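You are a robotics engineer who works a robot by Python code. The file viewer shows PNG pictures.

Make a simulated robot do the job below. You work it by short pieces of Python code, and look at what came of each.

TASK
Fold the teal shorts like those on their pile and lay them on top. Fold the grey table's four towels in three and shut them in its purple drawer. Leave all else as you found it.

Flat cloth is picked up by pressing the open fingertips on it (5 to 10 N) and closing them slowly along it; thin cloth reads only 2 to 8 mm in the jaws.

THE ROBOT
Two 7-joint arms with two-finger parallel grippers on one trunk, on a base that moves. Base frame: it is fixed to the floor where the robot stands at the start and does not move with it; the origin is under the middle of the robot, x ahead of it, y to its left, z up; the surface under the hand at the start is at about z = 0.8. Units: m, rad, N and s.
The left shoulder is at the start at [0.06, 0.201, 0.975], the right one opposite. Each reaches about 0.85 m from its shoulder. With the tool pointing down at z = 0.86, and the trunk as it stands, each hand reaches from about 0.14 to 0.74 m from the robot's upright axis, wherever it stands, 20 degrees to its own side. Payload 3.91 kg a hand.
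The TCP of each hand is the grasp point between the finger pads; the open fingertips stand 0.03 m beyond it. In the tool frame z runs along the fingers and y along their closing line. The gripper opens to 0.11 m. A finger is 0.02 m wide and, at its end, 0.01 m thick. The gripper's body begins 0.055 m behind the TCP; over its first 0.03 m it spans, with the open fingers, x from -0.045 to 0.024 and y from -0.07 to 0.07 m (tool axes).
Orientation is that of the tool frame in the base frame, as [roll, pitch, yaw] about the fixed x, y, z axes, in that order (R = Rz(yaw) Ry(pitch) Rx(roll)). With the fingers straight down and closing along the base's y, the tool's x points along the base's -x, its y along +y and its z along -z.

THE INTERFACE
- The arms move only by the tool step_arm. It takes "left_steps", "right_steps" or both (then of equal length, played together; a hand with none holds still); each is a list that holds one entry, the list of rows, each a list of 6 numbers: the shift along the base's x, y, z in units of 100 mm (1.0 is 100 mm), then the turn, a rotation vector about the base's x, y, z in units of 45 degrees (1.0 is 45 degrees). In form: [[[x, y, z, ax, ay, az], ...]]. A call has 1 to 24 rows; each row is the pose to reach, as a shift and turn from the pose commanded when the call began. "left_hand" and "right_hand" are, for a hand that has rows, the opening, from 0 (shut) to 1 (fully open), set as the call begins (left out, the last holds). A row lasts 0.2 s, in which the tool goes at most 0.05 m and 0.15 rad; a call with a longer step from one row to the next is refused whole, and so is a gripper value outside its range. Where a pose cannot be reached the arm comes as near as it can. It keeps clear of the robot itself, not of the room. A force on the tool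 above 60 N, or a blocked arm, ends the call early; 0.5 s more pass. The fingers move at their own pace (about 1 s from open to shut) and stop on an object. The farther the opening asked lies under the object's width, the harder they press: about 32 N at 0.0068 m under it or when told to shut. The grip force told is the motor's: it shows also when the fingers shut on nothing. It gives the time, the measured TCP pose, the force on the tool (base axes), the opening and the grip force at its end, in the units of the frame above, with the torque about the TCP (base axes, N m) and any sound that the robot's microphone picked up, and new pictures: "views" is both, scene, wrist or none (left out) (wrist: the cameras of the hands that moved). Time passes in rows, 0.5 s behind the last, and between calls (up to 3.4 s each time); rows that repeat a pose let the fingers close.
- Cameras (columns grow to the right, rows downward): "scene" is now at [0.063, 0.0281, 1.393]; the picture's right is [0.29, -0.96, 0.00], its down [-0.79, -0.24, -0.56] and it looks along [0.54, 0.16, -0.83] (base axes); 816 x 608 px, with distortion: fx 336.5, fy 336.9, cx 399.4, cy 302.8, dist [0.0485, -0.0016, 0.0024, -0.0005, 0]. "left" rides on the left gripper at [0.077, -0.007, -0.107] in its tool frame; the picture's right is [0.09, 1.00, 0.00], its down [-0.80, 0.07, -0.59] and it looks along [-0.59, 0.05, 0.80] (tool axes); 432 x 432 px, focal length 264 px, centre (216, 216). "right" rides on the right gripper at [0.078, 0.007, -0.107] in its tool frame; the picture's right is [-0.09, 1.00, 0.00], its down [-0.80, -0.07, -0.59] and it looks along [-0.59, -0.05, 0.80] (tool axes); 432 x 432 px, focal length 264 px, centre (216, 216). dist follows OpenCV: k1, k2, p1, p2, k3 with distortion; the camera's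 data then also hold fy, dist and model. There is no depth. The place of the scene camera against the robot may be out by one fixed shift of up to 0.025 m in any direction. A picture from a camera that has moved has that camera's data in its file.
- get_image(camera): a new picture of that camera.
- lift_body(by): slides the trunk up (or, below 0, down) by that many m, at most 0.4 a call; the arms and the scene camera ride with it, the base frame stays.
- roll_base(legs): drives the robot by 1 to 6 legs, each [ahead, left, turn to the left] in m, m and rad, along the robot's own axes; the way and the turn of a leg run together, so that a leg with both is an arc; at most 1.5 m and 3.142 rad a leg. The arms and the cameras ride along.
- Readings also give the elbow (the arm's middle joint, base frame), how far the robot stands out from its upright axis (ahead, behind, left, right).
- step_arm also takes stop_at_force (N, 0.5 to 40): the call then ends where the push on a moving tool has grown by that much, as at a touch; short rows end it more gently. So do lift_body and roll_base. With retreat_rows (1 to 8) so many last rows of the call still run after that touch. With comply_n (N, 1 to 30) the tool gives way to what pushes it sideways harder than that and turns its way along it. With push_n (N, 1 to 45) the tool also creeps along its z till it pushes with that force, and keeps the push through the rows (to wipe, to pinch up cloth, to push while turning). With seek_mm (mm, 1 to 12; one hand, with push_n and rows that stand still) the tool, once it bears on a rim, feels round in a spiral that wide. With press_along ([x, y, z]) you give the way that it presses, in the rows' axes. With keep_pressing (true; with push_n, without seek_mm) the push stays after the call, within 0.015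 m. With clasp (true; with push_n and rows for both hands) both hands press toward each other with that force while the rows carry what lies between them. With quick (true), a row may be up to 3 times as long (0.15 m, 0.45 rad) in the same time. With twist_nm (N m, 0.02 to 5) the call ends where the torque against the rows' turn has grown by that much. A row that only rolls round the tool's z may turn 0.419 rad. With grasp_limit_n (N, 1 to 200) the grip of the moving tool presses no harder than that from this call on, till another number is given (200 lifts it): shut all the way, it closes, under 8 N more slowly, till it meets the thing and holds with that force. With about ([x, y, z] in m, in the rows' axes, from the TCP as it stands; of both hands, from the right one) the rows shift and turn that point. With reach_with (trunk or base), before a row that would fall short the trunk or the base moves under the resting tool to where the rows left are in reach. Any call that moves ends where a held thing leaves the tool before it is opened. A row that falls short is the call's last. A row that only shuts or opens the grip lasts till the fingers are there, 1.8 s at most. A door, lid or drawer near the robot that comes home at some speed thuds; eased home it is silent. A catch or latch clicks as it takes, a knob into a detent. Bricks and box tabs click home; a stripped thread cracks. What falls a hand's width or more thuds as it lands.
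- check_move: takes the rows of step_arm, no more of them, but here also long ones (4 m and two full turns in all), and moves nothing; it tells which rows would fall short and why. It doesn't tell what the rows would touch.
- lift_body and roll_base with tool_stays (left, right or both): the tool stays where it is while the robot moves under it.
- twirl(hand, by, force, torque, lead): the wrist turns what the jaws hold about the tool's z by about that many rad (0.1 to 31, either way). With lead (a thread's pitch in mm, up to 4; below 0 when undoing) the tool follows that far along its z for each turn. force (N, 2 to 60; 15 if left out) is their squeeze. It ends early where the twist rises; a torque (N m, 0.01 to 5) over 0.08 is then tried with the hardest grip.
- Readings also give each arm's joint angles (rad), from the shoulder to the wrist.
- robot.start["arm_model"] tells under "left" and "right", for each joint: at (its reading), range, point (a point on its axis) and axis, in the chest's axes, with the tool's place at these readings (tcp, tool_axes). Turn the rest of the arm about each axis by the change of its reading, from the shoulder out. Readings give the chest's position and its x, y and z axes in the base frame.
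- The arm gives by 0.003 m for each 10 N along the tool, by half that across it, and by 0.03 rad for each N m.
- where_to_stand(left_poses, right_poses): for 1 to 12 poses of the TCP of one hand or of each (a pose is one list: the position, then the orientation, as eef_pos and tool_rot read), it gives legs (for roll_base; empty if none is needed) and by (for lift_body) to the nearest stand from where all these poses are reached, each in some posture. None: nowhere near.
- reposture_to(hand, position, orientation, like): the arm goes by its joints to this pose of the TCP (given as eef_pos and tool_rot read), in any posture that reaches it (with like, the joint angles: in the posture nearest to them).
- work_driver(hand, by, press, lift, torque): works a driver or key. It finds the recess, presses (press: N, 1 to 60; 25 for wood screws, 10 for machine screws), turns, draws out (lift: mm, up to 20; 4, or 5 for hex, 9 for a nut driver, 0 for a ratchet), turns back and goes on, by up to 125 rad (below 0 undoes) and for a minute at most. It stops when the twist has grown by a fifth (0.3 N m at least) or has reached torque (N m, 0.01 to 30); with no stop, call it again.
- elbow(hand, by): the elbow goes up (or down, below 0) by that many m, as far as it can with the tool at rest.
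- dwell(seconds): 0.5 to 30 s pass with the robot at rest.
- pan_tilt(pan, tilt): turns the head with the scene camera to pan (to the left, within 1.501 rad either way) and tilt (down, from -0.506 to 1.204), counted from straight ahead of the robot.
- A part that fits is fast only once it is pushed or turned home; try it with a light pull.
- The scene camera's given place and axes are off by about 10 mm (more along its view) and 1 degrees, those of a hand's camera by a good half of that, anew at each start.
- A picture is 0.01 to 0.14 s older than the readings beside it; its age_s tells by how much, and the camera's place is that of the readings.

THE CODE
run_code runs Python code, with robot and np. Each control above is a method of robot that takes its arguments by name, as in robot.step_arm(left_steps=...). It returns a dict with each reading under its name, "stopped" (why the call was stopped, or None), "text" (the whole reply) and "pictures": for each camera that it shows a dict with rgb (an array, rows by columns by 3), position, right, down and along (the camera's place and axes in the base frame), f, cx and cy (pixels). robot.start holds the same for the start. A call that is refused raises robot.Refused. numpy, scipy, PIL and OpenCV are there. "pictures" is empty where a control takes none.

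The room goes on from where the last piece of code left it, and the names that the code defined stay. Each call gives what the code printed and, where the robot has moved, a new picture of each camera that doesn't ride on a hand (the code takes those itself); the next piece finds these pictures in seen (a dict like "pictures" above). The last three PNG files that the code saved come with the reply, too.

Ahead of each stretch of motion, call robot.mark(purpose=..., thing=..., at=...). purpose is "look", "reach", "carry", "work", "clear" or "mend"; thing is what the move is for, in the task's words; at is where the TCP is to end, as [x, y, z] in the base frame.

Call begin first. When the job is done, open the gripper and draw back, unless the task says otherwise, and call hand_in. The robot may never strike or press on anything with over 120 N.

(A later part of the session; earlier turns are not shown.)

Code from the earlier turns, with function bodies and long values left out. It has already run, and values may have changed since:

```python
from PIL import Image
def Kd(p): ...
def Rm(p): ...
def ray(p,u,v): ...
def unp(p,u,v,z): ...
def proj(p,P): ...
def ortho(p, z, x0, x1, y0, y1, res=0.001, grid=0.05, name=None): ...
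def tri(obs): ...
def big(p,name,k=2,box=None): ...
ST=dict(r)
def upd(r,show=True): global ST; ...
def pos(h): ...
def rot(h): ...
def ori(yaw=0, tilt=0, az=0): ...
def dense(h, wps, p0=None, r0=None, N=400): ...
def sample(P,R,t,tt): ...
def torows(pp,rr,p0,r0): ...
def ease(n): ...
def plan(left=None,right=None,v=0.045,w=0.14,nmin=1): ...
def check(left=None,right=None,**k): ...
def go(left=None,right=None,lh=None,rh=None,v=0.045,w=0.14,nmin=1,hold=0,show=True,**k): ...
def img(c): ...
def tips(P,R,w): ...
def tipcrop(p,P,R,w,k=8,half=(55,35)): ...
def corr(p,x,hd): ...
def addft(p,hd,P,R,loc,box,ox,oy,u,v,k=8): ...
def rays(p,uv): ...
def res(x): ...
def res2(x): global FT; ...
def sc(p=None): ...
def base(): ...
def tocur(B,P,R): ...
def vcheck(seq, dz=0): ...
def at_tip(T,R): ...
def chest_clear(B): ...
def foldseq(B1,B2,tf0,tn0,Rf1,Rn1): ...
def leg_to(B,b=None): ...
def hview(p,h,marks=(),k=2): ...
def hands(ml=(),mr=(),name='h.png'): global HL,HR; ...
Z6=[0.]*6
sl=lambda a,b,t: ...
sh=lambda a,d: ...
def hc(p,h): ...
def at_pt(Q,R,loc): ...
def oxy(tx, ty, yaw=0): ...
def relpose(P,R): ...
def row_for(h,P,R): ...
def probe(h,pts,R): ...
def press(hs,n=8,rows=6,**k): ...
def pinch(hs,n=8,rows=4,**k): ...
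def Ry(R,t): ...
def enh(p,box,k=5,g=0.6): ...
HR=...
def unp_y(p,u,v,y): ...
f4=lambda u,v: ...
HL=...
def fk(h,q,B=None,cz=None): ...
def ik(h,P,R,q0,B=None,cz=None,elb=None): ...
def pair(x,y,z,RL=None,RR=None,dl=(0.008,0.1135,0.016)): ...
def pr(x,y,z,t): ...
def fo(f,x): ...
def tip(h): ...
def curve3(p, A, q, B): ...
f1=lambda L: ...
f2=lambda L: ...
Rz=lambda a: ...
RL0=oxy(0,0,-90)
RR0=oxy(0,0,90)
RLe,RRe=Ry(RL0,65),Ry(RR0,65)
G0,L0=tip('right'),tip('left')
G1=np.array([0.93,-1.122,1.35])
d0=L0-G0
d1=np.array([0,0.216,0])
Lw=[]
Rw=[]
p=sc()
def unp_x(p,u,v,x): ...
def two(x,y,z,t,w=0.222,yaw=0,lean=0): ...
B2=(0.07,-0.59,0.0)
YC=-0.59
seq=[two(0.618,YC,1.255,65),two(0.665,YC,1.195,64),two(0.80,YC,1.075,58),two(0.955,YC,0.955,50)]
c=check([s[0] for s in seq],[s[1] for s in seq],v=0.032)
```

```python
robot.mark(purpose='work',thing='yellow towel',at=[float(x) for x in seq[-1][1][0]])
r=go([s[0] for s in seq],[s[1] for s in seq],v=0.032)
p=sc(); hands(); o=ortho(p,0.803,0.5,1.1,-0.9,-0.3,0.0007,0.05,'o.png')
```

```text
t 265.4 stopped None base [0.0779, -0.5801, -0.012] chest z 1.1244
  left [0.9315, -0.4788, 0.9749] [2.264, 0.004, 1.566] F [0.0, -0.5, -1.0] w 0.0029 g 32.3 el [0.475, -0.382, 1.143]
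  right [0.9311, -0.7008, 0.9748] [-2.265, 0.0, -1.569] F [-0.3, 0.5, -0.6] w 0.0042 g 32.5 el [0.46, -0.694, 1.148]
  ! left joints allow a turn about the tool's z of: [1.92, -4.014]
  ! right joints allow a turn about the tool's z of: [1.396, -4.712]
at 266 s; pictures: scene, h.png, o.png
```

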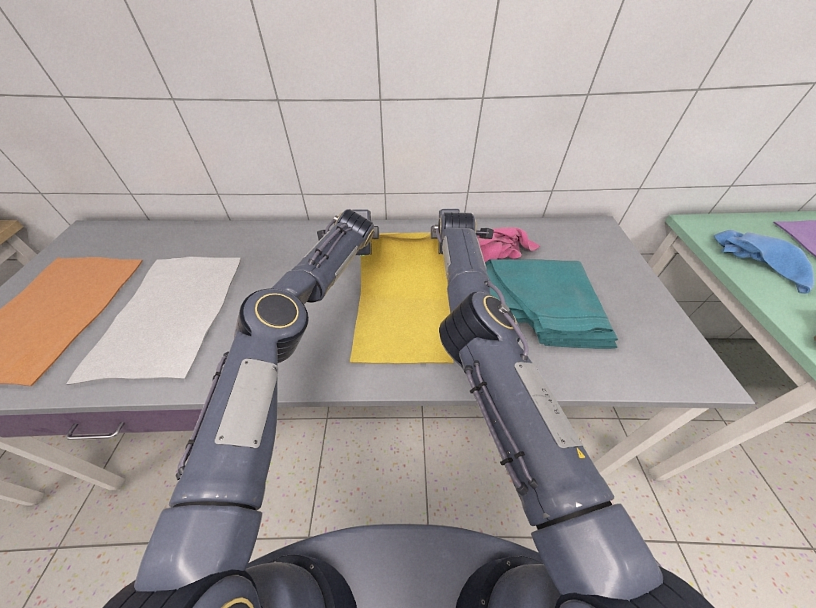

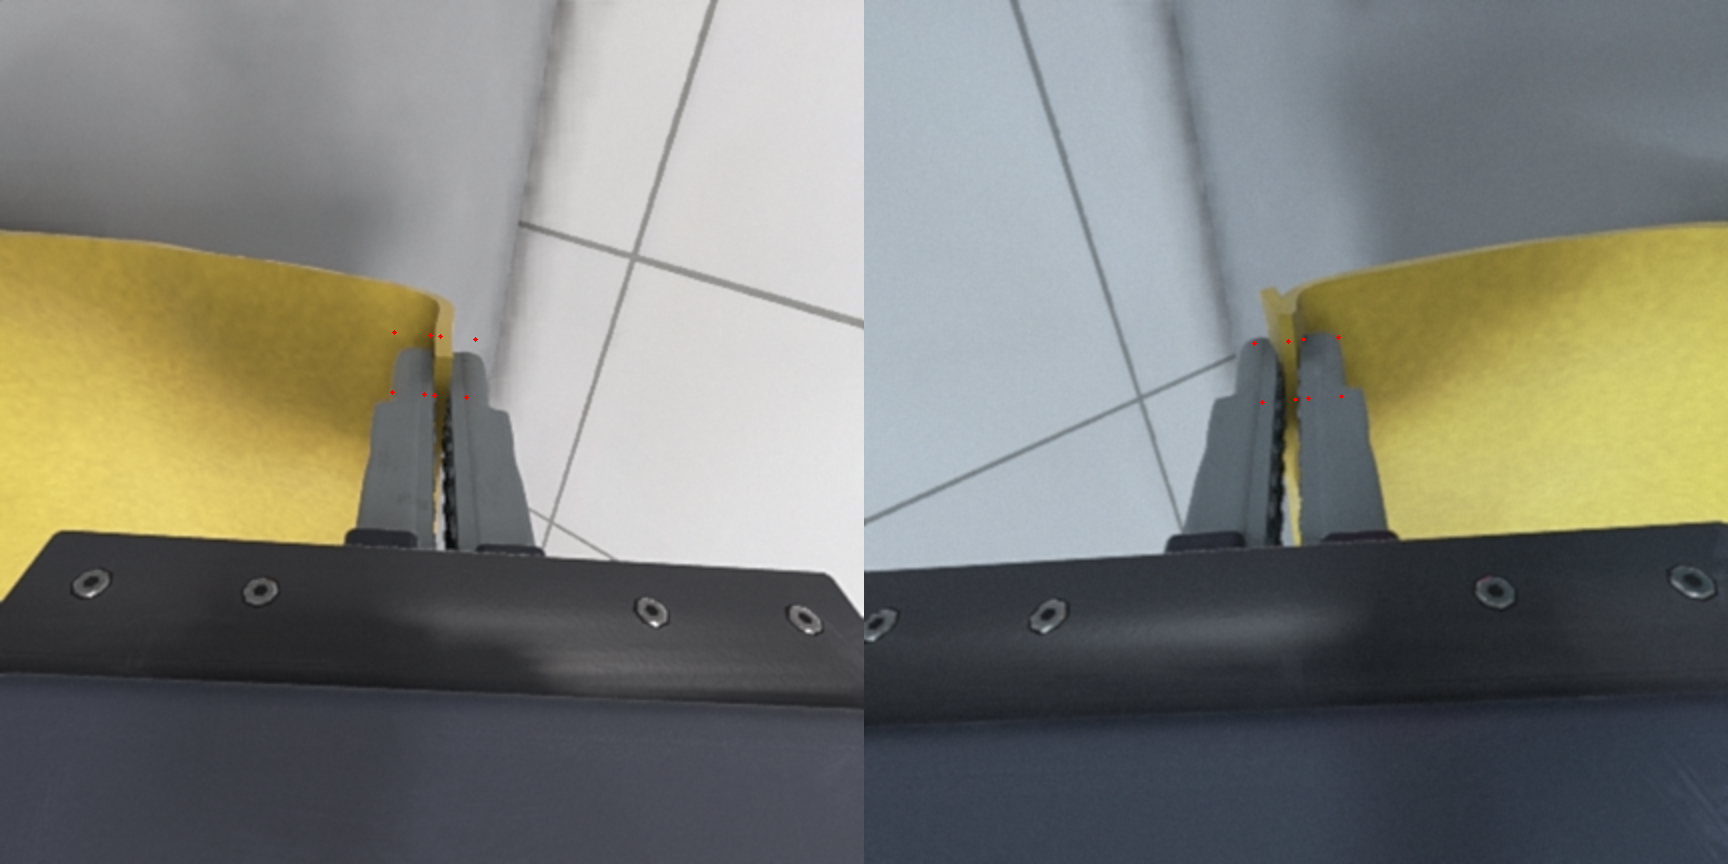

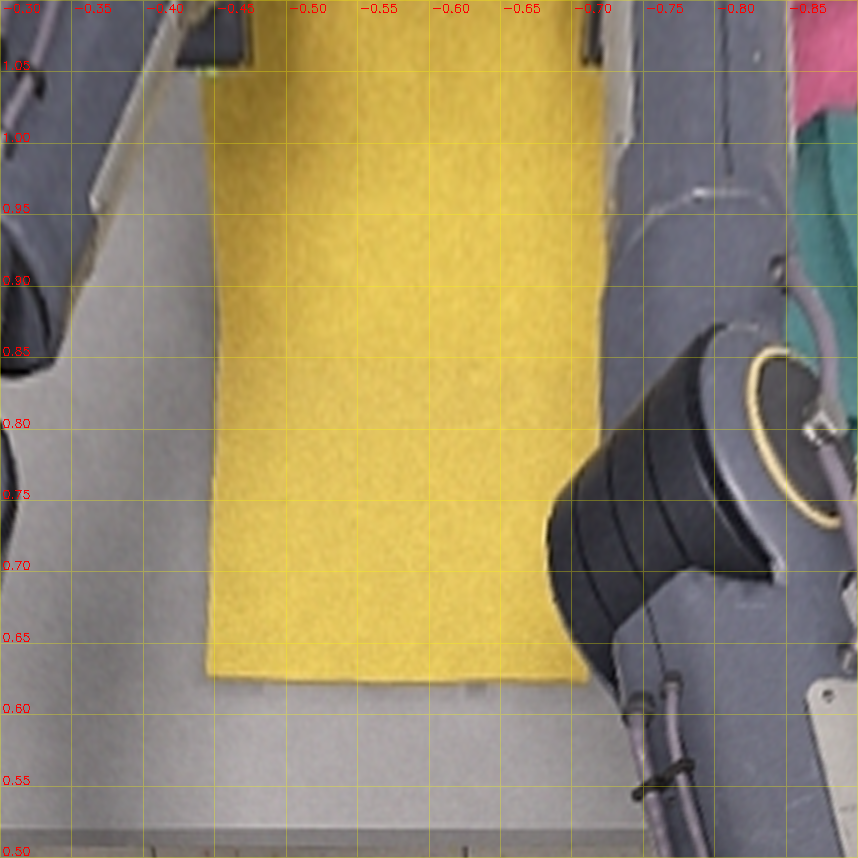

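```python
YC=-0.583
seq=[two(0.915,-0.588,0.93,50,yaw=-1),two(0.852,-0.585,0.90,50,yaw=-1),two(0.816,YC,0.858,50,yaw=-1),two(0.804,YC,0.823,50,yaw=-1)]
c=check([s[0] for s in seq],[s[1] for s in seq],v=0.03)
if 'every row' in c['text']:
    robot.mark(purpose='work',thing='yellow towel',at=[float(x) for x in seq[-1][1][0]])
    r=go([s[0] for s in seq],[s[1] for s in seq],v=0.03)
    p=sc(); hands(); o=ortho(p,0.806,0.5,1.1,-0.9,-0.3,0.0007,0.05,'o.png')
```

```text
n 9 every row is in reach
t 268.5 stopped None base [0.0779, -0.5801, -0.012] chest z 1.1252
  left [0.7837, -0.4719, 0.8426] [2.274, -0.004, 1.558] F [-0.5, -0.5, -0.7] w 0.0029 g 32.2 el [0.458, -0.282, 1.163]
  right [0.779, -0.6934, 0.8423] [-2.272, -0.004, -1.594] F [-0.3, 0.7, -0.4] w 0.0045 g 31.7 el [0.457, -0.773, 1.229]
  ! left joints allow a turn about the tool's z of: [4.538, -3.665]
  ! right joints allow a turn about the tool's z of: [3.665, -4.538]
at 268 s; pictures: scene, h.png, o.png
```

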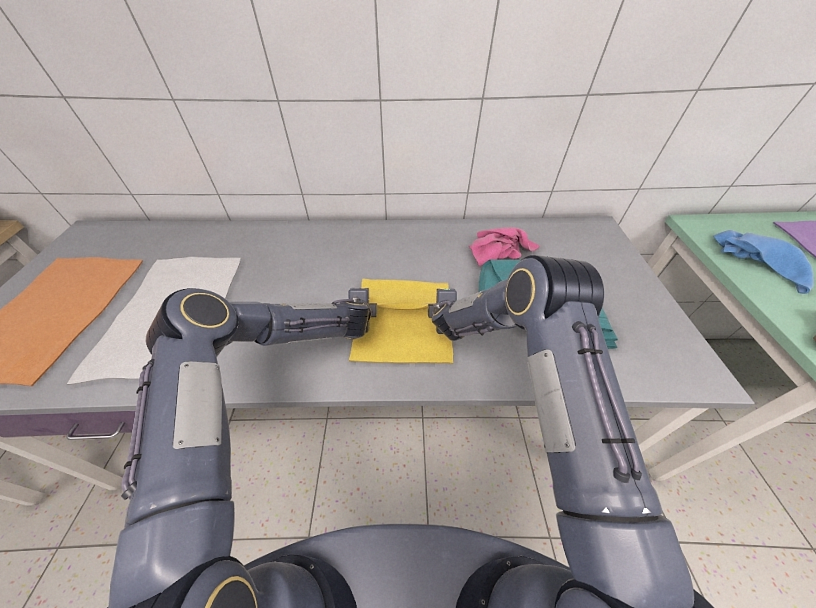

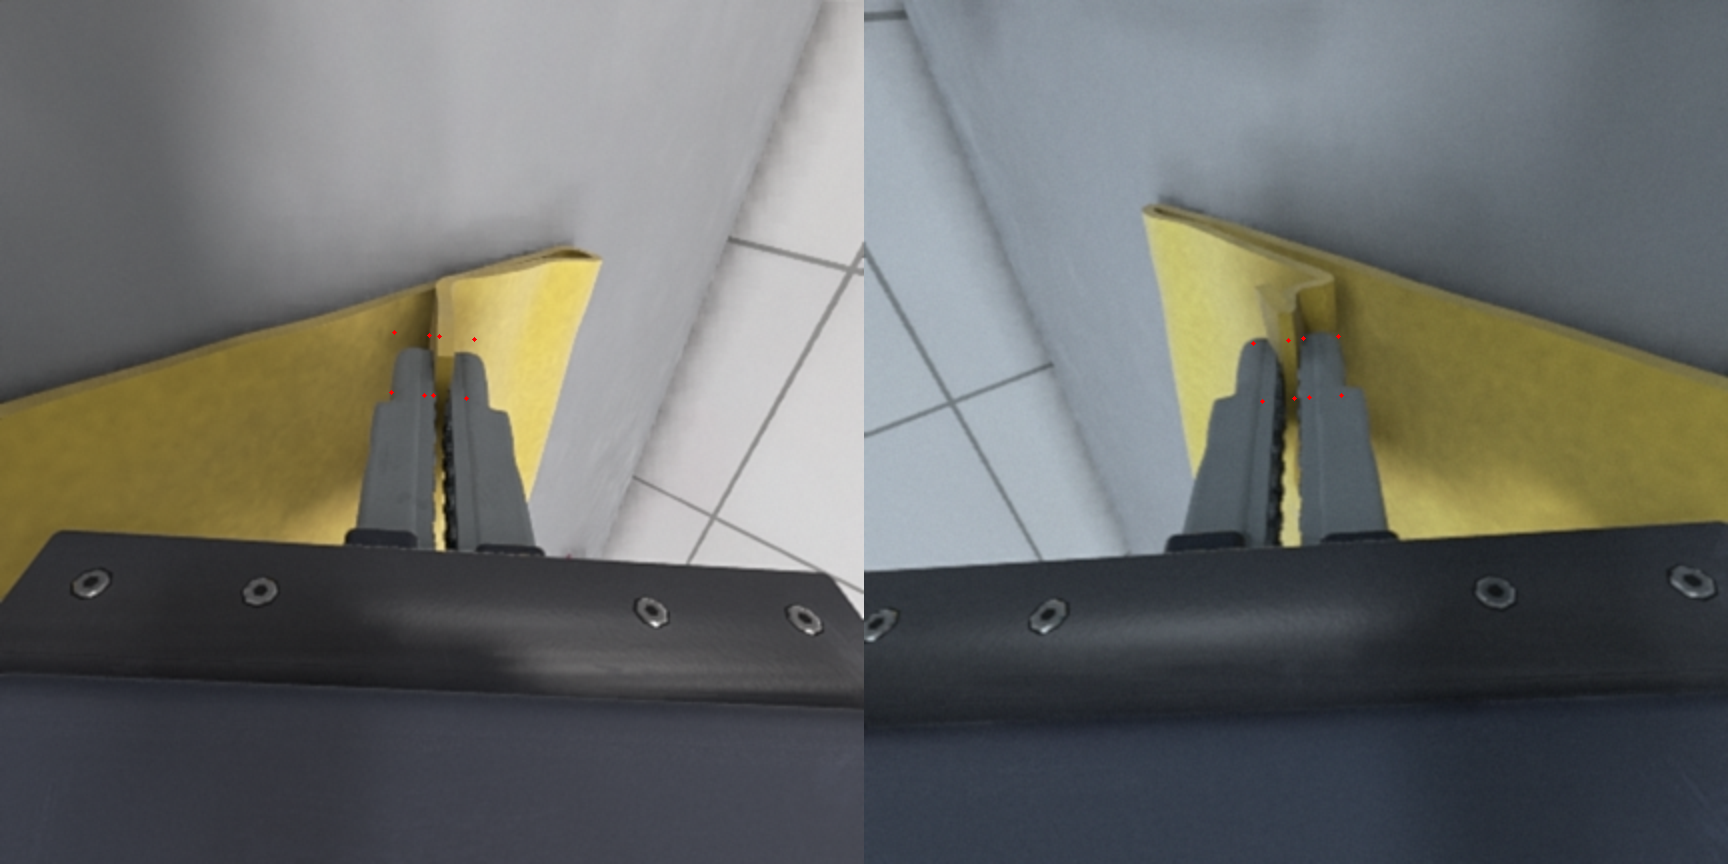

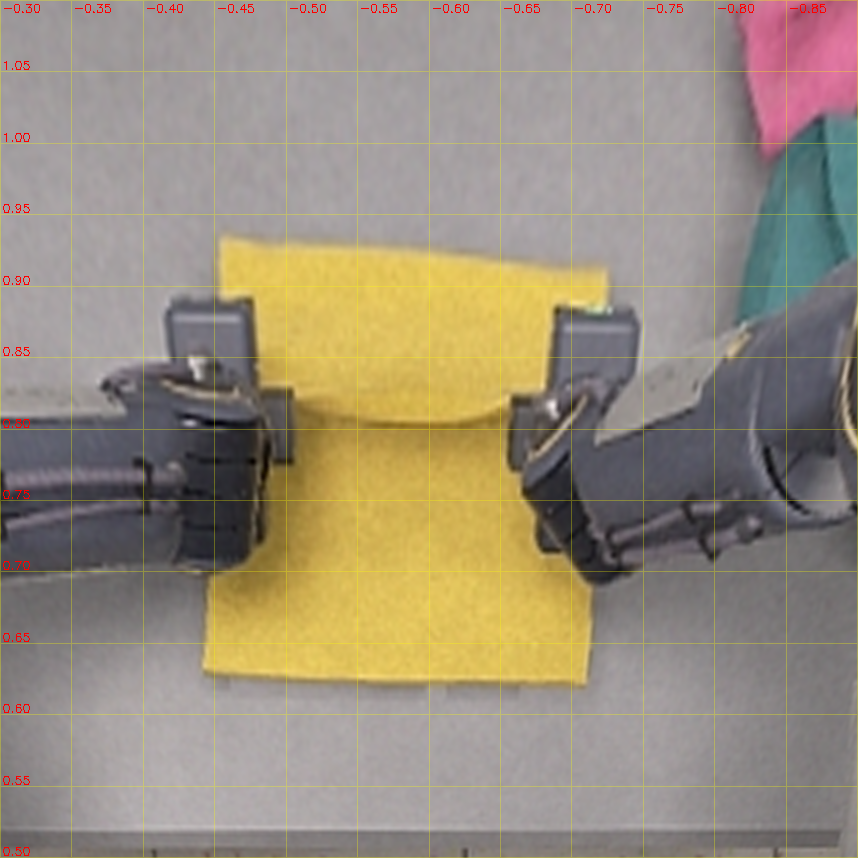

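```python
s=two(0.793,YC,0.822,50,yaw=0)
r=go([s[0]],[s[1]],v=0.01,show=False)
robot.mark(purpose='clear',thing='yellow towel',at=[0.715,-0.694,0.86])
r=upd(robot.step_arm(left_steps=[[Z6]],right_steps=[[Z6]],left_hand=0.17,right_hand=0.17))
hands(name='h0.png')
seq=[two(0.765,YC,0.823,48),two(0.735,YC,0.84,42)]
r=go([s[0] for s in seq],[s[1] for s in seq],v=0.02)
p=sc(); hands(); o=ortho(p,0.806,0.5,1.1,-0.9,-0.3,0.0007,0.05,'o.png')
```

```text
t 270.0 stopped None base [0.0779, -0.5801, -0.012] chest z 1.1252
  left [0.769, -0.4717, 0.8411] [2.264, -0.002, 1.567] F [0.3, 0.1, -1.4] w 0.0189 g 0.1 el [0.456, -0.276, 1.163]
  right [0.7707, -0.6939, 0.8415] [-2.271, 0.003, -1.571] F [0.0, 0.2, -0.6] w 0.0182 g 0.0 el [0.456, -0.786, 1.231]
  ! left joints allow a turn about the tool's z of: [4.538, -3.665]
  ! right joints allow a turn about the tool's z of: [3.665, -4.538]
t 271.5 stopped None base [0.0779, -0.5801, -0.012] chest z 1.1247
  left [0.7149, -0.4713, 0.8617] [2.414, 0.0, 1.574] F [-0.2, -0.5, -0.8] w 0.0189 g 0.1 el [0.444, -0.266, 1.21]
  right [0.7146, -0.6946, 0.862] [-2.405, -0.004, -1.571] F [0.0, 0.3, -0.3] w 0.0182 g 0.2 el [0.434, -0.773, 1.283]
  ! left joints allow a turn about the tool's z of: [4.538, -3.665]
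  ! right joints allow a turn about the tool's z of: [3.665, -4.538]
at 271 s; pictures: scene, h0.png, h.png, o.png
```

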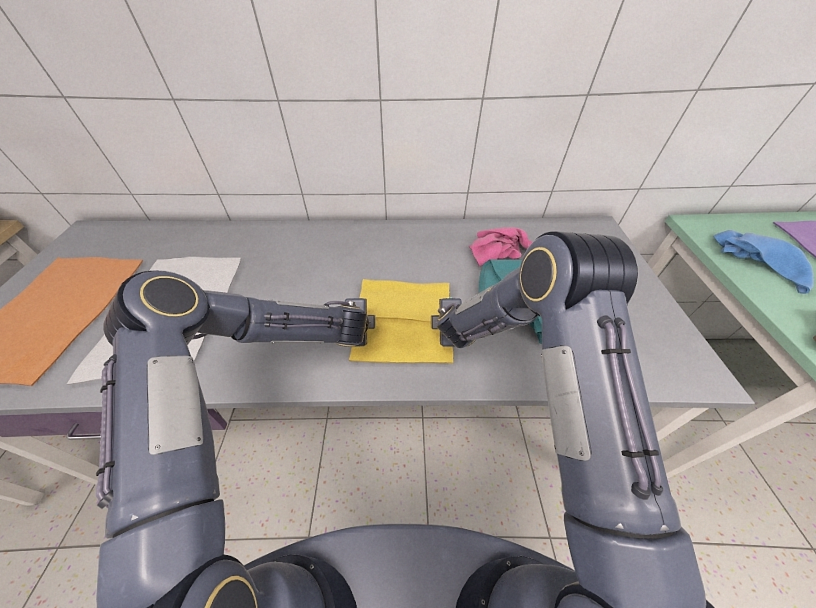

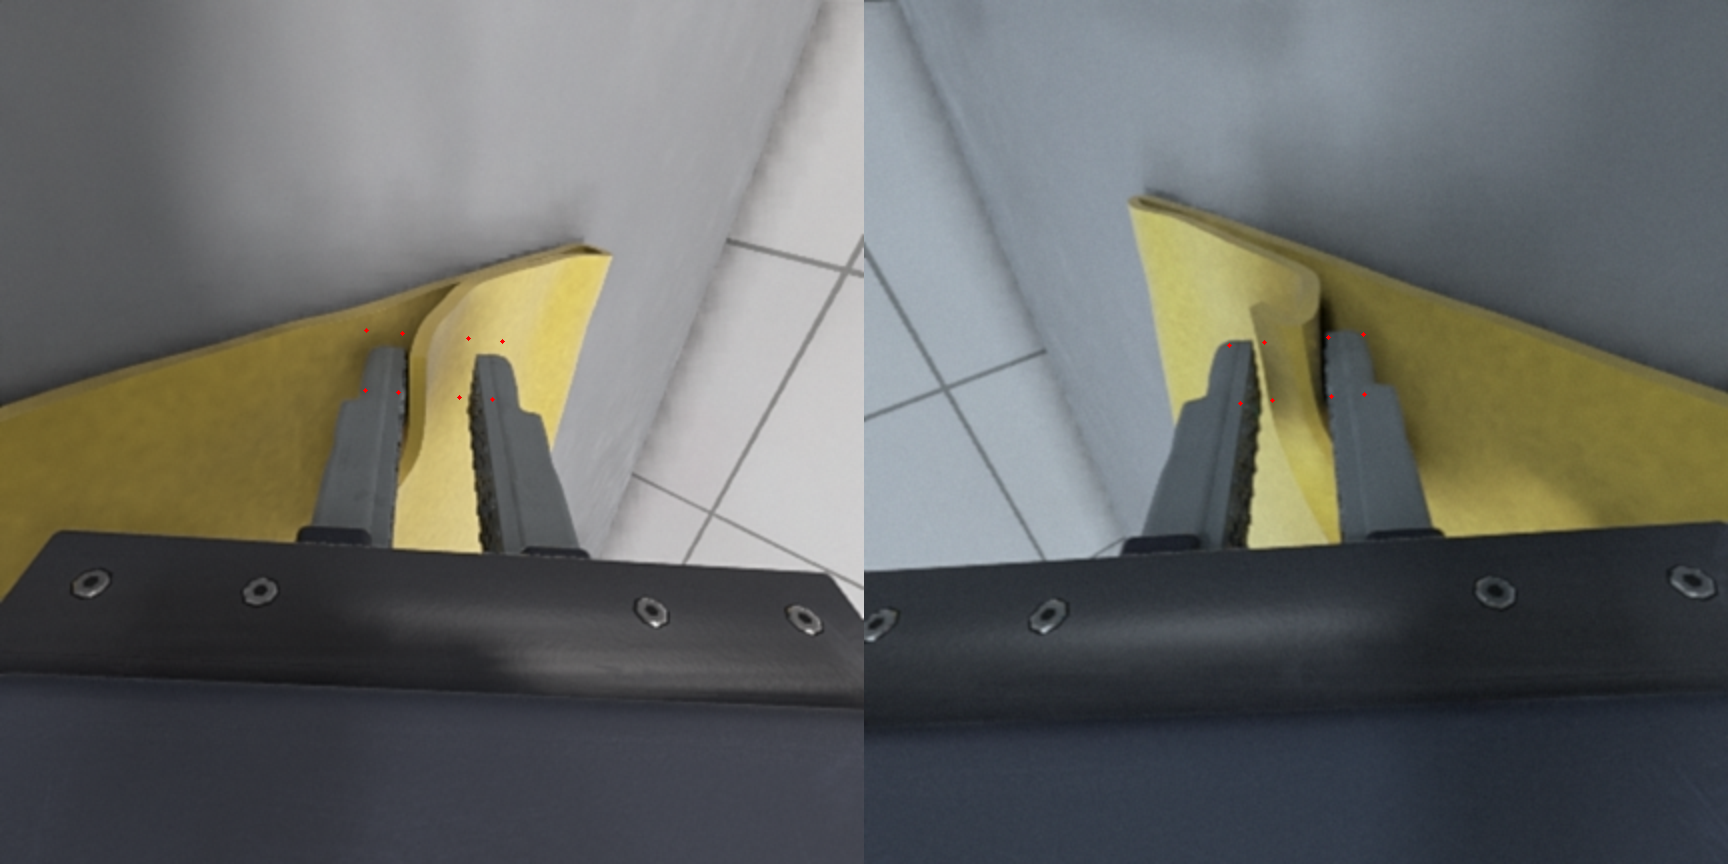

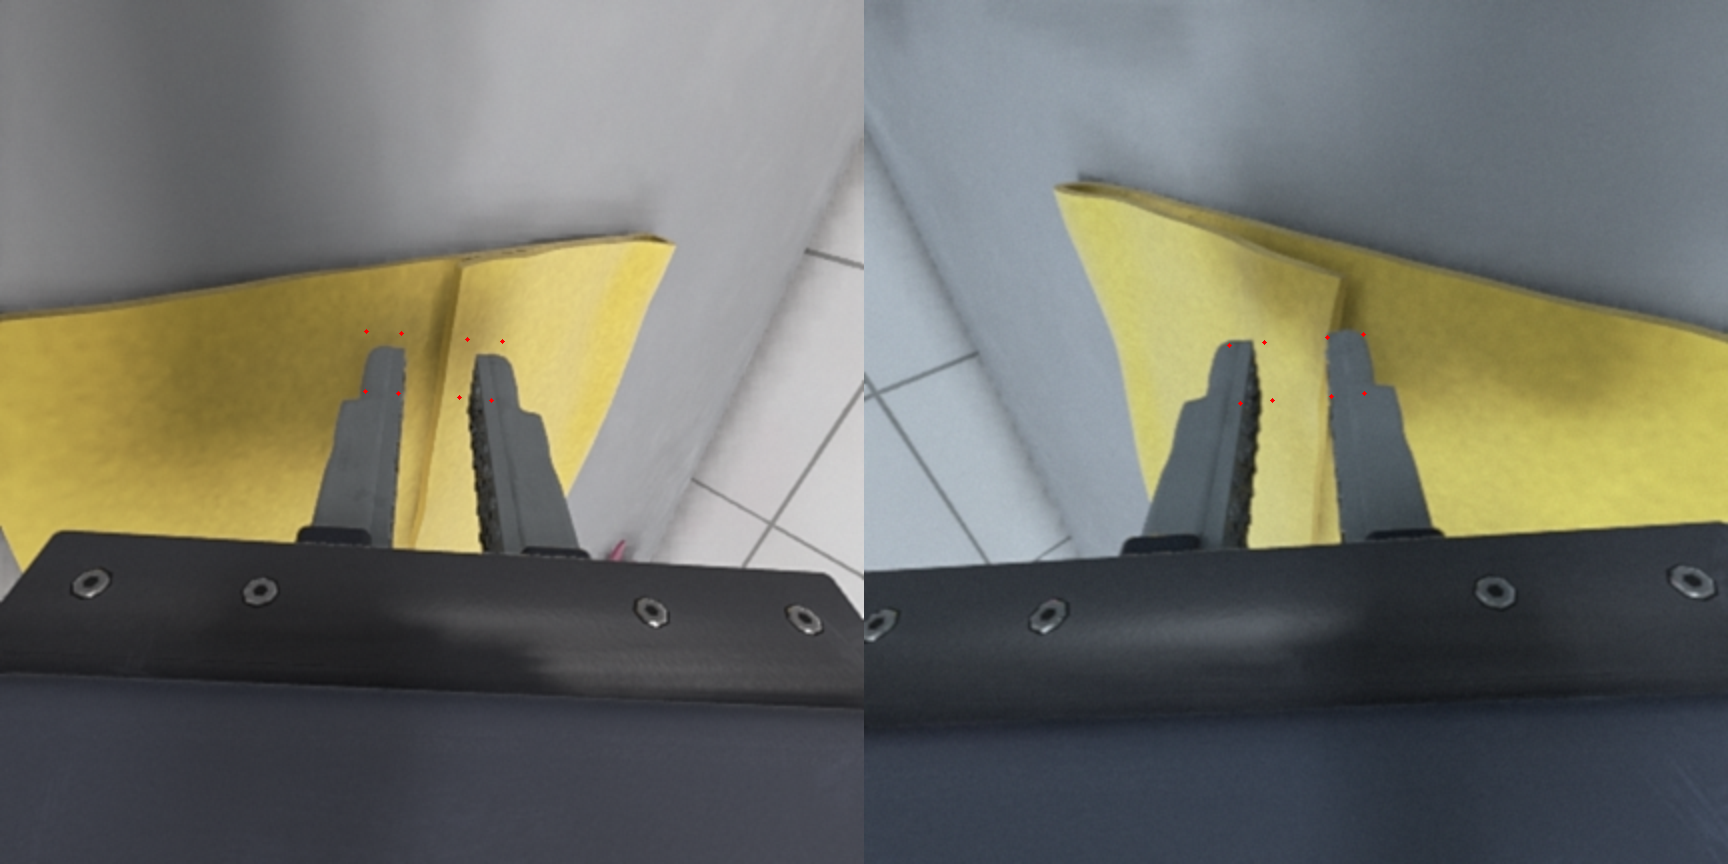

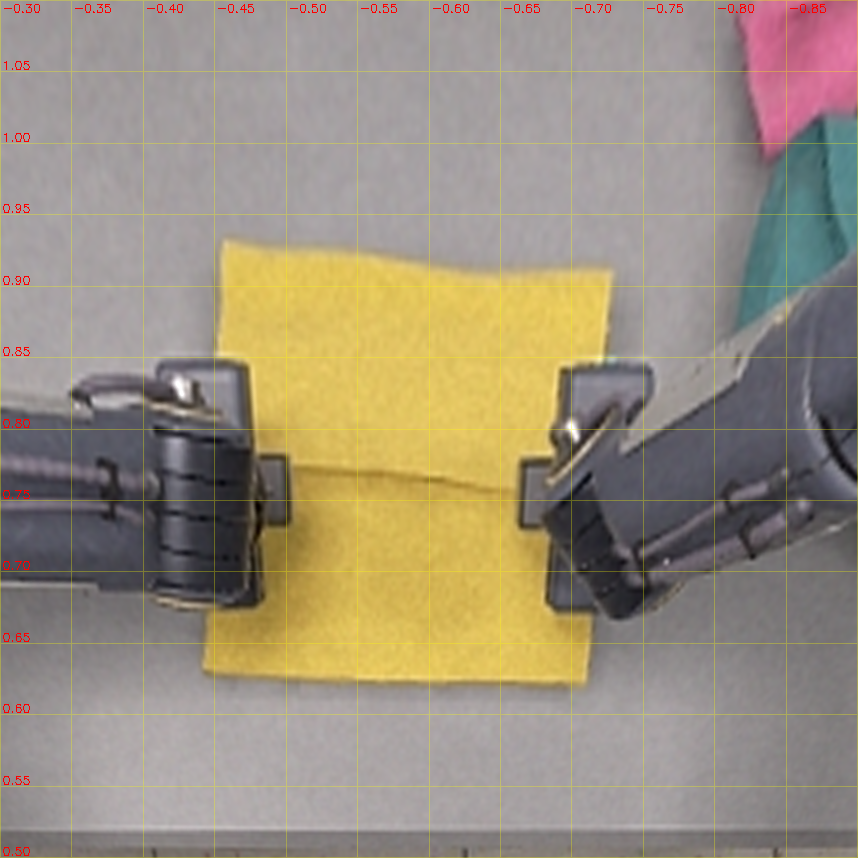

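```python
for xr in(0.30,0.34,0.38):
  for t in(-25,-35,-45):
    seq=[two(0.70,YC,0.85,25),two(0.637,YC,0.83,0),two(0.637,YC,0.803,0),two(0.70,YC,0.89,0),two(0.78,YC,0.915,t/3),two(0.85,YC,0.875,t*0.8),two(0.88,YC,0.825,t),two(0.93,YC,0.835,t)]
    print(xr,t,end=' '); c=vcheck([((xr,-0.585,0),l,r) for l,r in seq])
print(ST['text'])
```

```text
0.3 -25 left hand would fall short: row 8 (row 8: joint 4 at its end (1 is at the shoulder); short by 0.032 m and 0.0 rad; no clear posture reaches the last pose from here; it does with the base 0.1 m ahead and 0.0 to the left; it does with the tool turned by [0.0, -0.524, 0.0] rad about the base axes; with reach_with the robot looks for a place from which the rows are in reach)
right hand would fall short: row 8 (row 8: joint 4 at its end (1 is at the shoulder); short by 0.031 m and 0.0 rad; no clear posture reaches the last pose from here; it does with the base 0.1 m ahead and 0.0 to the left; it does with the tool turned by [0.0, -0.524, 0.0] rad about the base axes; with reach_with the robot looks for a place from which the rows are in reach)
0.3 -35 left hand would fall short: row 7, 8 (row 7: joint 4, 6 at its end (1 is at the shoulder); short by 0.021 m and 0.035 rad; no clear posture reaches the last pose from here; it does with the base 0.2 m ahead and 0.0 to the left; with reach_with the robot looks for a place from which the rows are in reach)
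right hand would fall short: row 7, 8 (row 7: the arm is stretched; short by 0.019 m and 0.035 rad; no clear posture reaches the last pose from here; it does with the base 0.2 m ahead and 0.0 to the left; with reach_with the robot looks for a place from which the rows are in reach)
0.3 -45 left hand would fall short: row 7, 8 (row 7: joint 6 at its end (1 is at the shoulder); short by 0.056 m and 0.157 rad; no clear posture reaches the last pose from here; it does with the base 0.2 m ahead and 0.0 to the left; with reach_with the robot looks for a place from which the rows are in reach)
right hand would fall short: row 7, 8 (row 7: joint 5, 6 at its end (1 is at the shoulder); short by 0.053 m and 0.14 rad; no clear posture reaches the last pose from here; it does with the base 0.2 m ahead and 0.0 to the left; with reach_with the robot looks for a place from which the rows are in reach)
0.34 -25 every row is in reach
0.34 -35 left hand would fall short: row 8 (row 8: joint 4, 6 at its end (1 is at the shoulder); short by 0.031 m and 0.0 rad; no clear posture reaches the last pose from here; it does with the base 0.1 m ahead and 0.0 to the left; it does with the tool turned by [0.0, -0.524, 0.0] rad about the base axes; with reach_with the robot looks for a place from which the rows are in reach)
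right hand would fall short: row 8 (row 8: joint 4, 6 at its end (1 is at the shoulder); short by 0.03 m and 0.0 rad; no clear posture reaches the last pose from here; it does with the base 0.1 m ahead and 0.0 to the left; it does with the tool turned by [0.0, -0.524, 0.0] rad about the base axes; with reach_with the robot looks for a place from which the rows are in reach)
0.34 -45 left hand would fall short: row 7, 8 (row 7: joint 6 at its end (1 is at the shoulder); short by 0.02 m and 0.052 rad; no clear posture reaches the last pose from here; it does with the base 0.1 m ahead and 0.0 to the left and the trunk moved by -0.15; with reach_with the robot looks for a place from which the rows are in reach)
right hand would fall short: row 7, 8 (row 7: joint 6 at its end (1 is at the shoulder); short by 0.018 m and 0.052 rad; no clear posture reaches the last pose from here; it does with the base 0.1 m ahead and 0.0 to the left and the trunk moved by -0.15; with reach_with the robot looks for a place from which the rows are in reach)
0.38 -25 every row is in reach
0.38 -35 every row is in reach
0.38 -45 left hand would fall short: row 8 (row 8: joint 6 at its end (1 is at the shoulder); short by 0.033 m and 0.0 rad; no clear posture reaches the last pose from here; it does with the base 0.1 m ahead and 0.0 to the left; it does with the tool turned by [0.0, -0.524, 0.0] rad about the base axes; with reach_with the robot looks for a place from which the rows are in reach)
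right hand would fall short: row 8 (row 8: joint 6 at its end (1 is at the shoulder); short by 0.031 m and 0.0 rad; no clear posture reaches the last pose from here; it does with the base 0.1 m ahead and 0.0 to the left; it does with the tool turned by [0.0, -0.524, 0.0] rad about the base axes; with reach_with the robot looks for a place from which the rows are in reach)
time_s: 271.5
left_eef_pos: [0.7149, -0.4713, 0.8617]
left_tool_rot: [2.414, 0.0, 1.574]
left_contact_force: [-0.2, -0.5, -0.8]
left_ft_torque: [0.08, -0.1, 0.13]
left_gripper_width: 0.0189
left_gripper_force: 0.1
left_joint angles: [0.26, 1.208, 0.525, 1.569, -2.243, 0.735, 0.15]
left_elbow: [0.444, -0.266, 1.21]
right_eef_pos: [0.7146, -0.6946, 0.862]
right_tool_rot: [-2.405, -0.004, -1.571]
right_contact_force: [0.0, 0.3, -0.3]
right_ft_torque: [0.03, -0.06, -0.02]
right_gripper_width: 0.0182
right_gripper_force: 0.2
right_joint angles: [-0.22, 1.131, -0.152, 1.566, -2.34, 0.361, 0.768]
right_elbow: [0.434, -0.773, 1.283]
left joints allow a turn about the tool's z of: [4.538, -3.665]
right joints allow a turn about the tool's z of: [3.665, -4.538]
trunk travel left (down, up): [-0.569, 0.021]
robot x, y, heading: [0.0779, -0.5801, -0.012]
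stands out: [0.67, 0.29, 0.4, 0.29]
chest position: [0.0795, -0.5824, 1.1247]
chest axes: [[1.0, -0.0057, -0.0028], [0.0057, 1.0, -0.0002], [0.0028, 0.0002, 1.0]]
head pan, tilt: [0.0, 0.852]
at 271 s; pictures: scene
```

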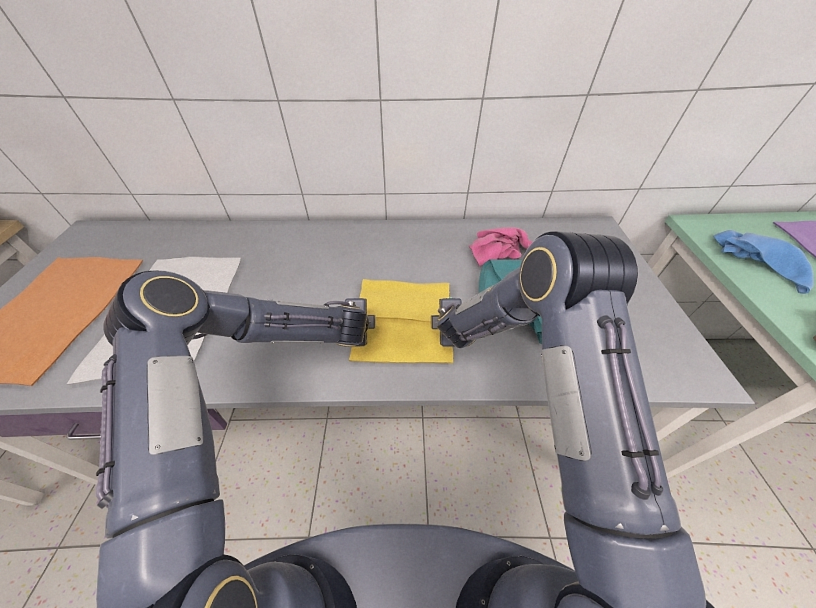

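```python
def two2(L,R,t,yaw=0,lean=0): return at_tip(L,Rz(yaw)*Ry(oxy(0,-lean,-90),t)),at_tip(R,Rz(yaw)*Ry(oxy(0,lean,90),t))
def go2(seq,**k): return go([s[0] for s in seq],[s[1] for s in seq],**k)
def ck2(seq,**k): return 'every row' in check([s[0] for s in seq],[s[1] for s in seq],**k)['text']
seq=[two2([0.69,-0.468,0.845],[0.687,-0.692,0.845],22),two2([0.642,-0.465,0.828],[0.636,-0.689,0.828],0,-1.5)]
robot.mark(purpose='reach',thing='yellow towel',at=[0.636,-0.689,0.833])
if ck2(seq): r=go2(seq,lh=0.035/0.11,rh=0.035/0.11)
def horth(z,xc,yl,yr,h=0.06,res=0.0002,name='o.png'):
    global HL,HR
    HL=img('left');HR=img('right'); xc=np.broadcast_to(xc,2)
    Image.fromarray(np.hstack([ortho(hc(HL,'left'),z,xc[0]-h,xc[0]+h,yl-h,yl+h,res,0.01),ortho(hc(HR,'right'),z,xc[1]-h,xc[1]+h,yr-h,yr+h,res,0.01)])).save(name)
horth(0.802,0.63,-0.46,-0.69,0.045,0.00011)
```

```text
n 7 every row is in reach
t 273.6 stopped None base [0.0779, -0.5801, -0.012] chest z 1.1243
  left [0.642, -0.4654, 0.8585] [3.14, 0.003, 1.546] F [0.2, 0.7, 0.5] w 0.0349 g 0.1 el [0.444, -0.265, 1.205]
  right [0.6355, -0.6888, 0.8584] [-3.14, 0.002, -1.601] F [-0.3, 0.1, -0.2] w 0.0355 g 0.0 el [0.393, -0.603, 1.246]
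  ! left joints allow a turn about the tool's z of: [2.269, -4.712]
  ! right joints allow a turn about the tool's z of: [1.92, -4.538]
at 274 s; pictures: scene, o.png
```

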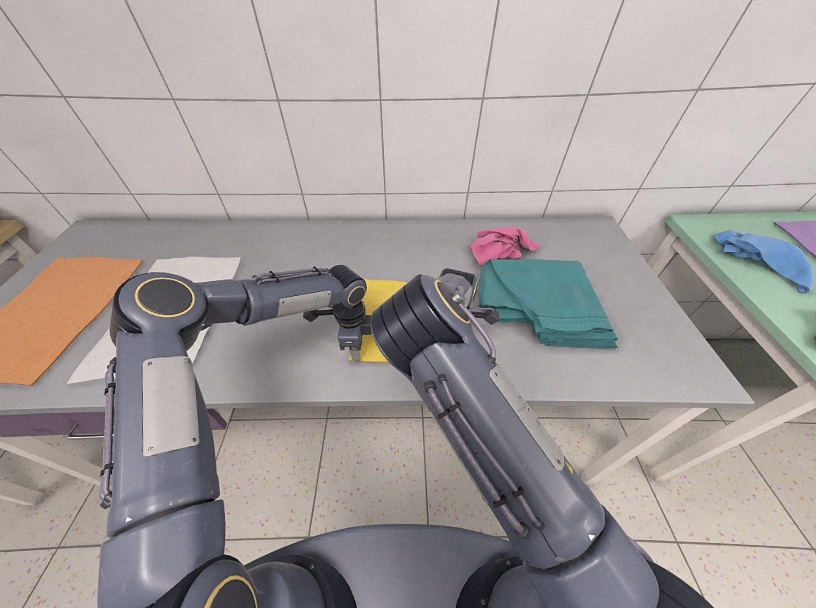

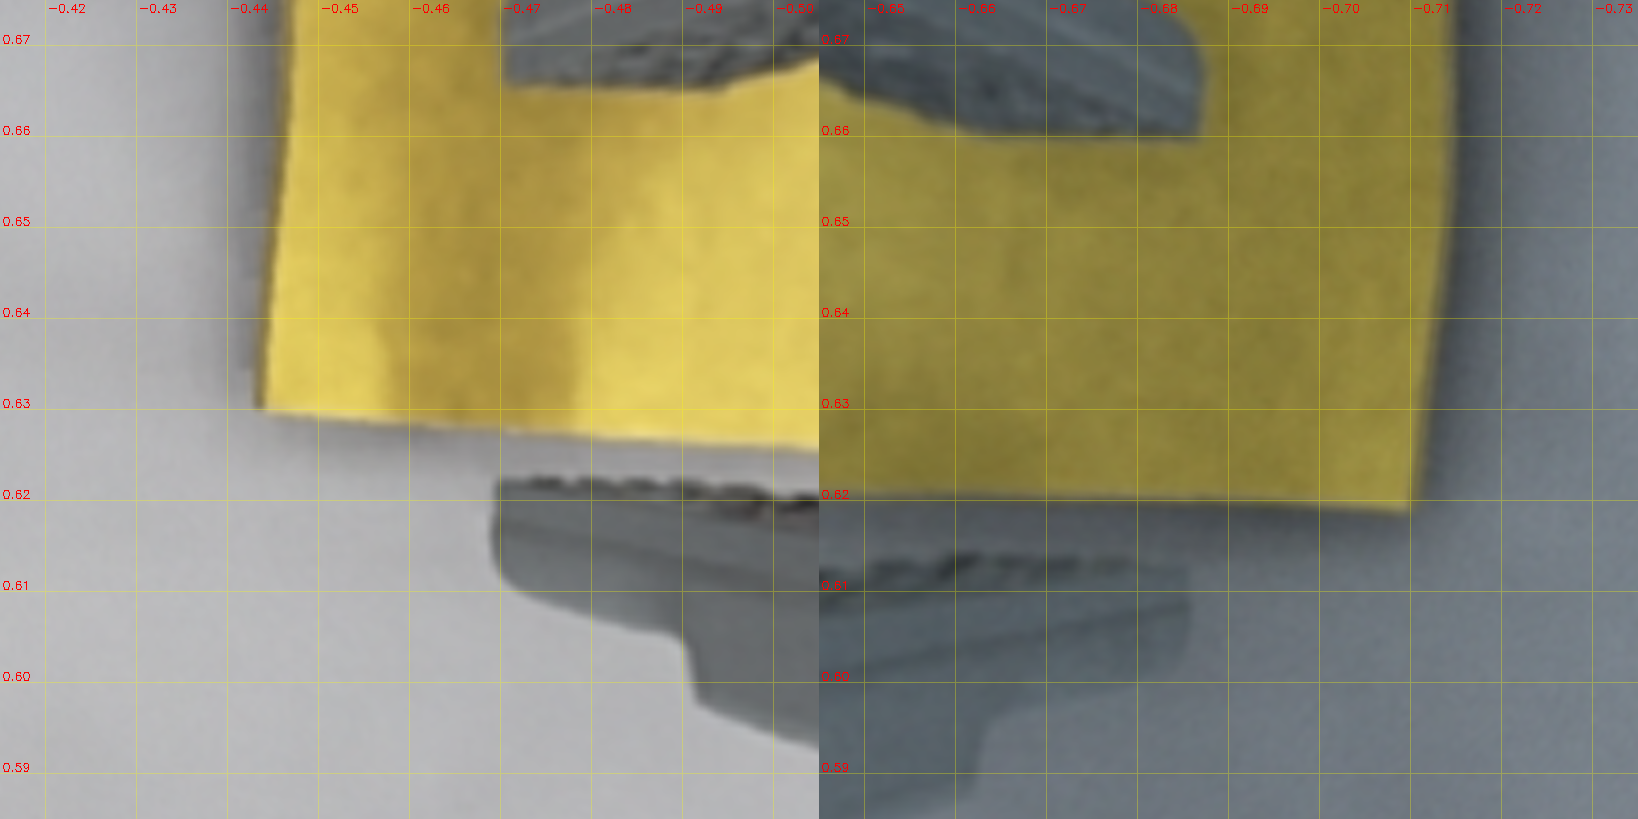

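```python
r=go2([two2([0.6415,-0.465,0.807],[0.6335,-0.689,0.807],0,-1.5)],v=0.02,show=False)
r=press(['left','right'],7,3); r=pinch(['left','right'],7,2)
p=sc(); hands(); o=ortho(p,0.806,0.5,1.1,-0.9,-0.3,0.0007,0.05,'o.png')
```

```text
t 275.4 stopped None base [0.0779, -0.5801, -0.012] chest z 1.1256
  left [0.6416, -0.4646, 0.8328] [3.135, 0.003, 1.548] F [-0.6, 1.3, 8.5] w 0.0346 g 0.1 el [0.449, -0.266, 1.188]
  right [0.6336, -0.6885, 0.8334] [-3.136, 0.002, -1.59] F [-1.5, 0.1, 5.8] w 0.0352 g 0.2 el [0.4, -0.603, 1.232]
  ! left joints allow a turn about the tool's z of: [2.269, -4.712]
  ! right joints allow a turn about the tool's z of: [1.92, -4.538]
t 280.7 stopped None base [0.0779, -0.5801, -0.012] chest z 1.1254
  left [0.6429, -0.4656, 0.8331] [3.135, 0.005, 1.548] F [1.1, -1.0, 6.6] w 0.0064 g 5.5 el [0.449, -0.267, 1.188]
  right [0.6351, -0.6881, 0.8337] [-3.14, 0.004, -1.59] F [0.3, 0.4, 7.8] w 0.0035 g 32.2 el [0.401, -0.604, 1.23]
  ! left joints allow a turn about the tool's z of: [2.269, -4.712]
  ! right joints allow a turn about the tool's z of: [1.92, -4.538]
at 281 s; pictures: scene, h.png, o.png
```

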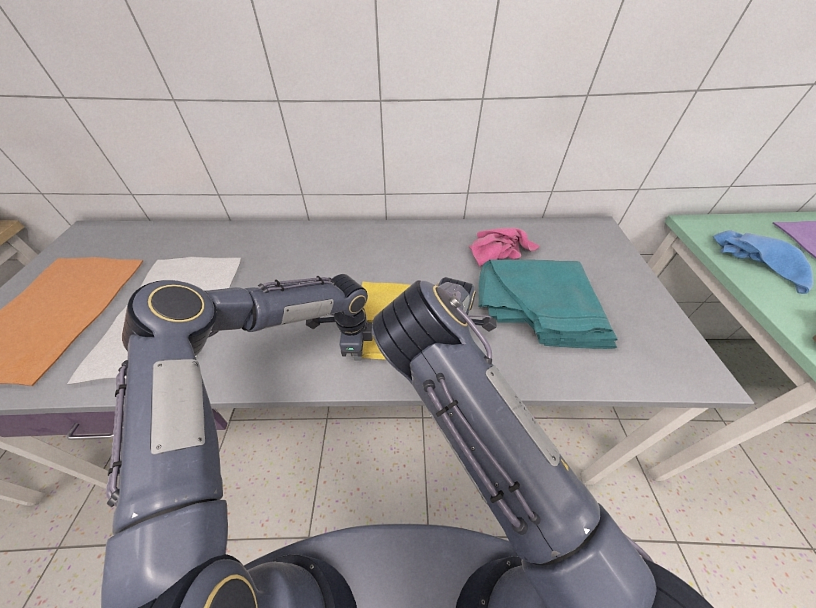

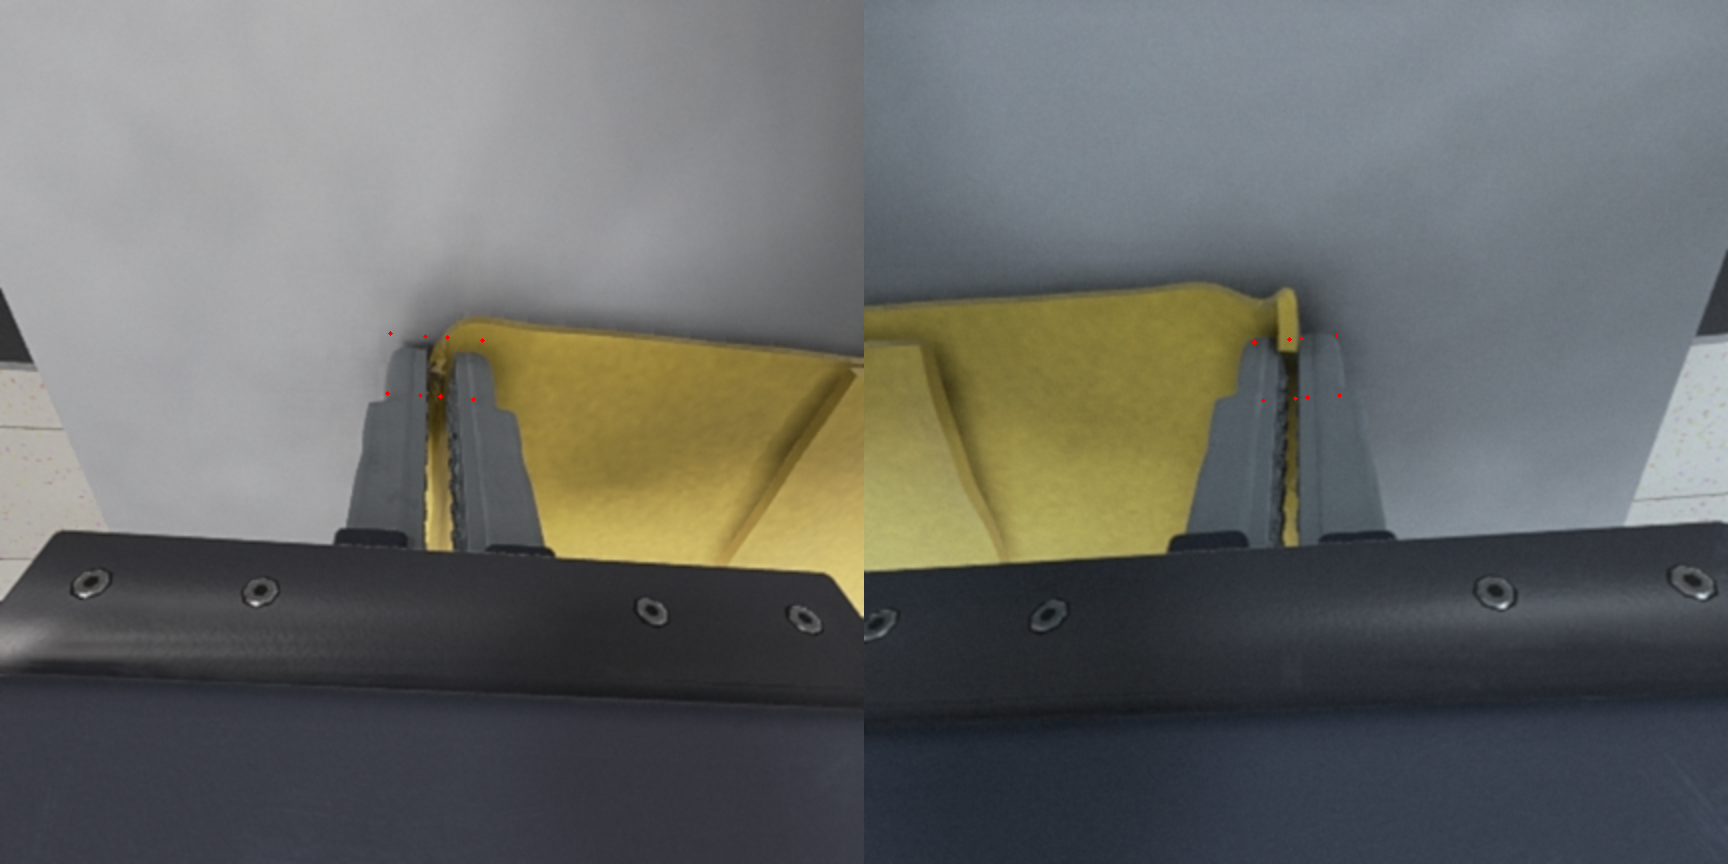

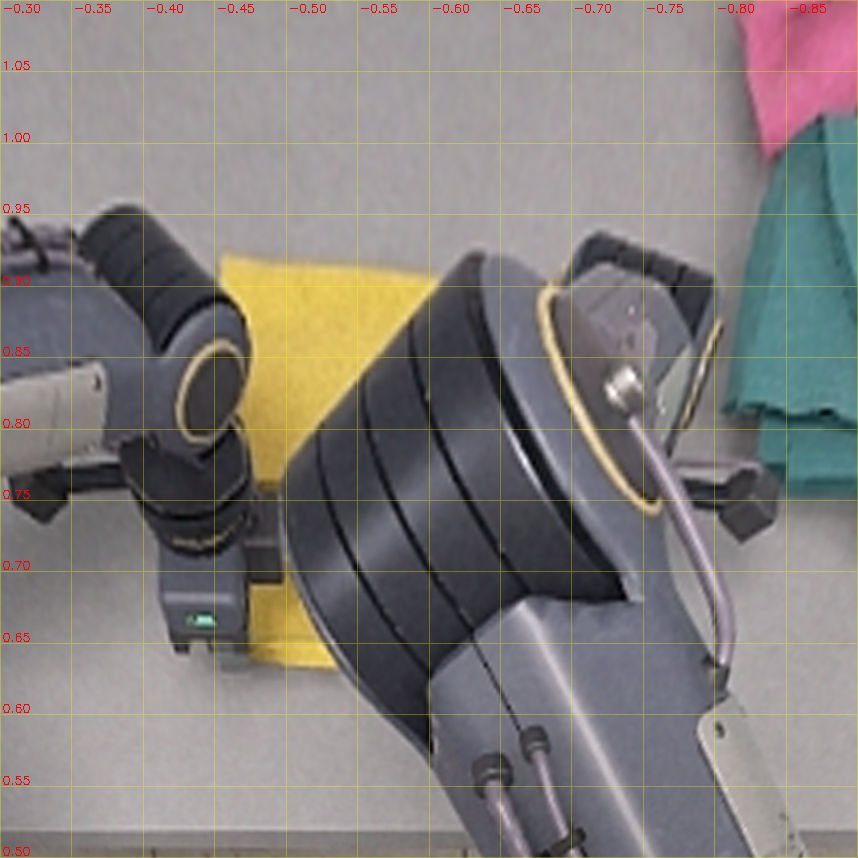

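```python
hands()
Image.fromarray(np.hstack([enh(HL,(180,130,270,290),6,0.8),enh(HR,(165,130,255,290),6,0.8)])).save('s.png')
print({k:HL[k] for k in HL if k!='rgb'})
print(r['text'])
```

```text
{'position': array([ 0.6368, -0.388 ,  0.94  ]), 'right': array([0.9979, 0.0642, 0.0087]), 'down': array([ 0.0462, -0.8002,  0.5979]), 'along': array([ 0.0454, -0.5963, -0.8015]), 'f': 264.1, 'cx': 216.0, 'cy': 216.0, 'age_s': 0.103}
time_s: 280.7
left_eef_pos: [0.6429, -0.4656, 0.8331]
left_tool_rot: [3.135, 0.005, 1.548]
left_contact_force: [1.1, -1.0, 6.6]
left_mean force: [1.18, -1.14, 6.42]
left_ft_torque: [-0.16, -0.05, 0.0]
left_gripper_width: 0.0064
left_gripper_force: 5.5
left_joint angles: [0.276, 1.276, 0.646, 1.309, -1.206, 1.066, -0.785]
left_elbow: [0.449, -0.267, 1.188]
right_eef_pos: [0.6351, -0.6881, 0.8337]
right_tool_rot: [-3.14, 0.004, -1.59]
right_contact_force: [0.3, 0.4, 7.8]
right_mean force: [0.44, 0.39, 7.34]
right_ft_torque: [0.05, -0.04, 0.01]
right_gripper_width: 0.0035
right_gripper_force: 32.2
right_joint angles: [-0.665, 1.464, -1.018, 1.319, -2.21, -0.913, 1.232]
right_elbow: [0.401, -0.604, 1.23]
left joints allow a turn about the tool's z of: [2.269, -4.712]
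right joints allow a turn about the tool's z of: [1.92, -4.538]
trunk travel left (down, up): [-0.569, 0.021]
robot x, y, heading: [0.0779, -0.5801, -0.012]
stands out: [0.62, 0.29, 0.4, 0.3]
chest position: [0.0787, -0.5821, 1.1254]
chest axes: [[1.0, -0.0057, -0.0021], [0.0057, 1.0, -0.0005], [0.0021, 0.0005, 1.0]]
head pan, tilt: [0.0, 0.852]
at 281 s; pictures: h.png, s.png
```

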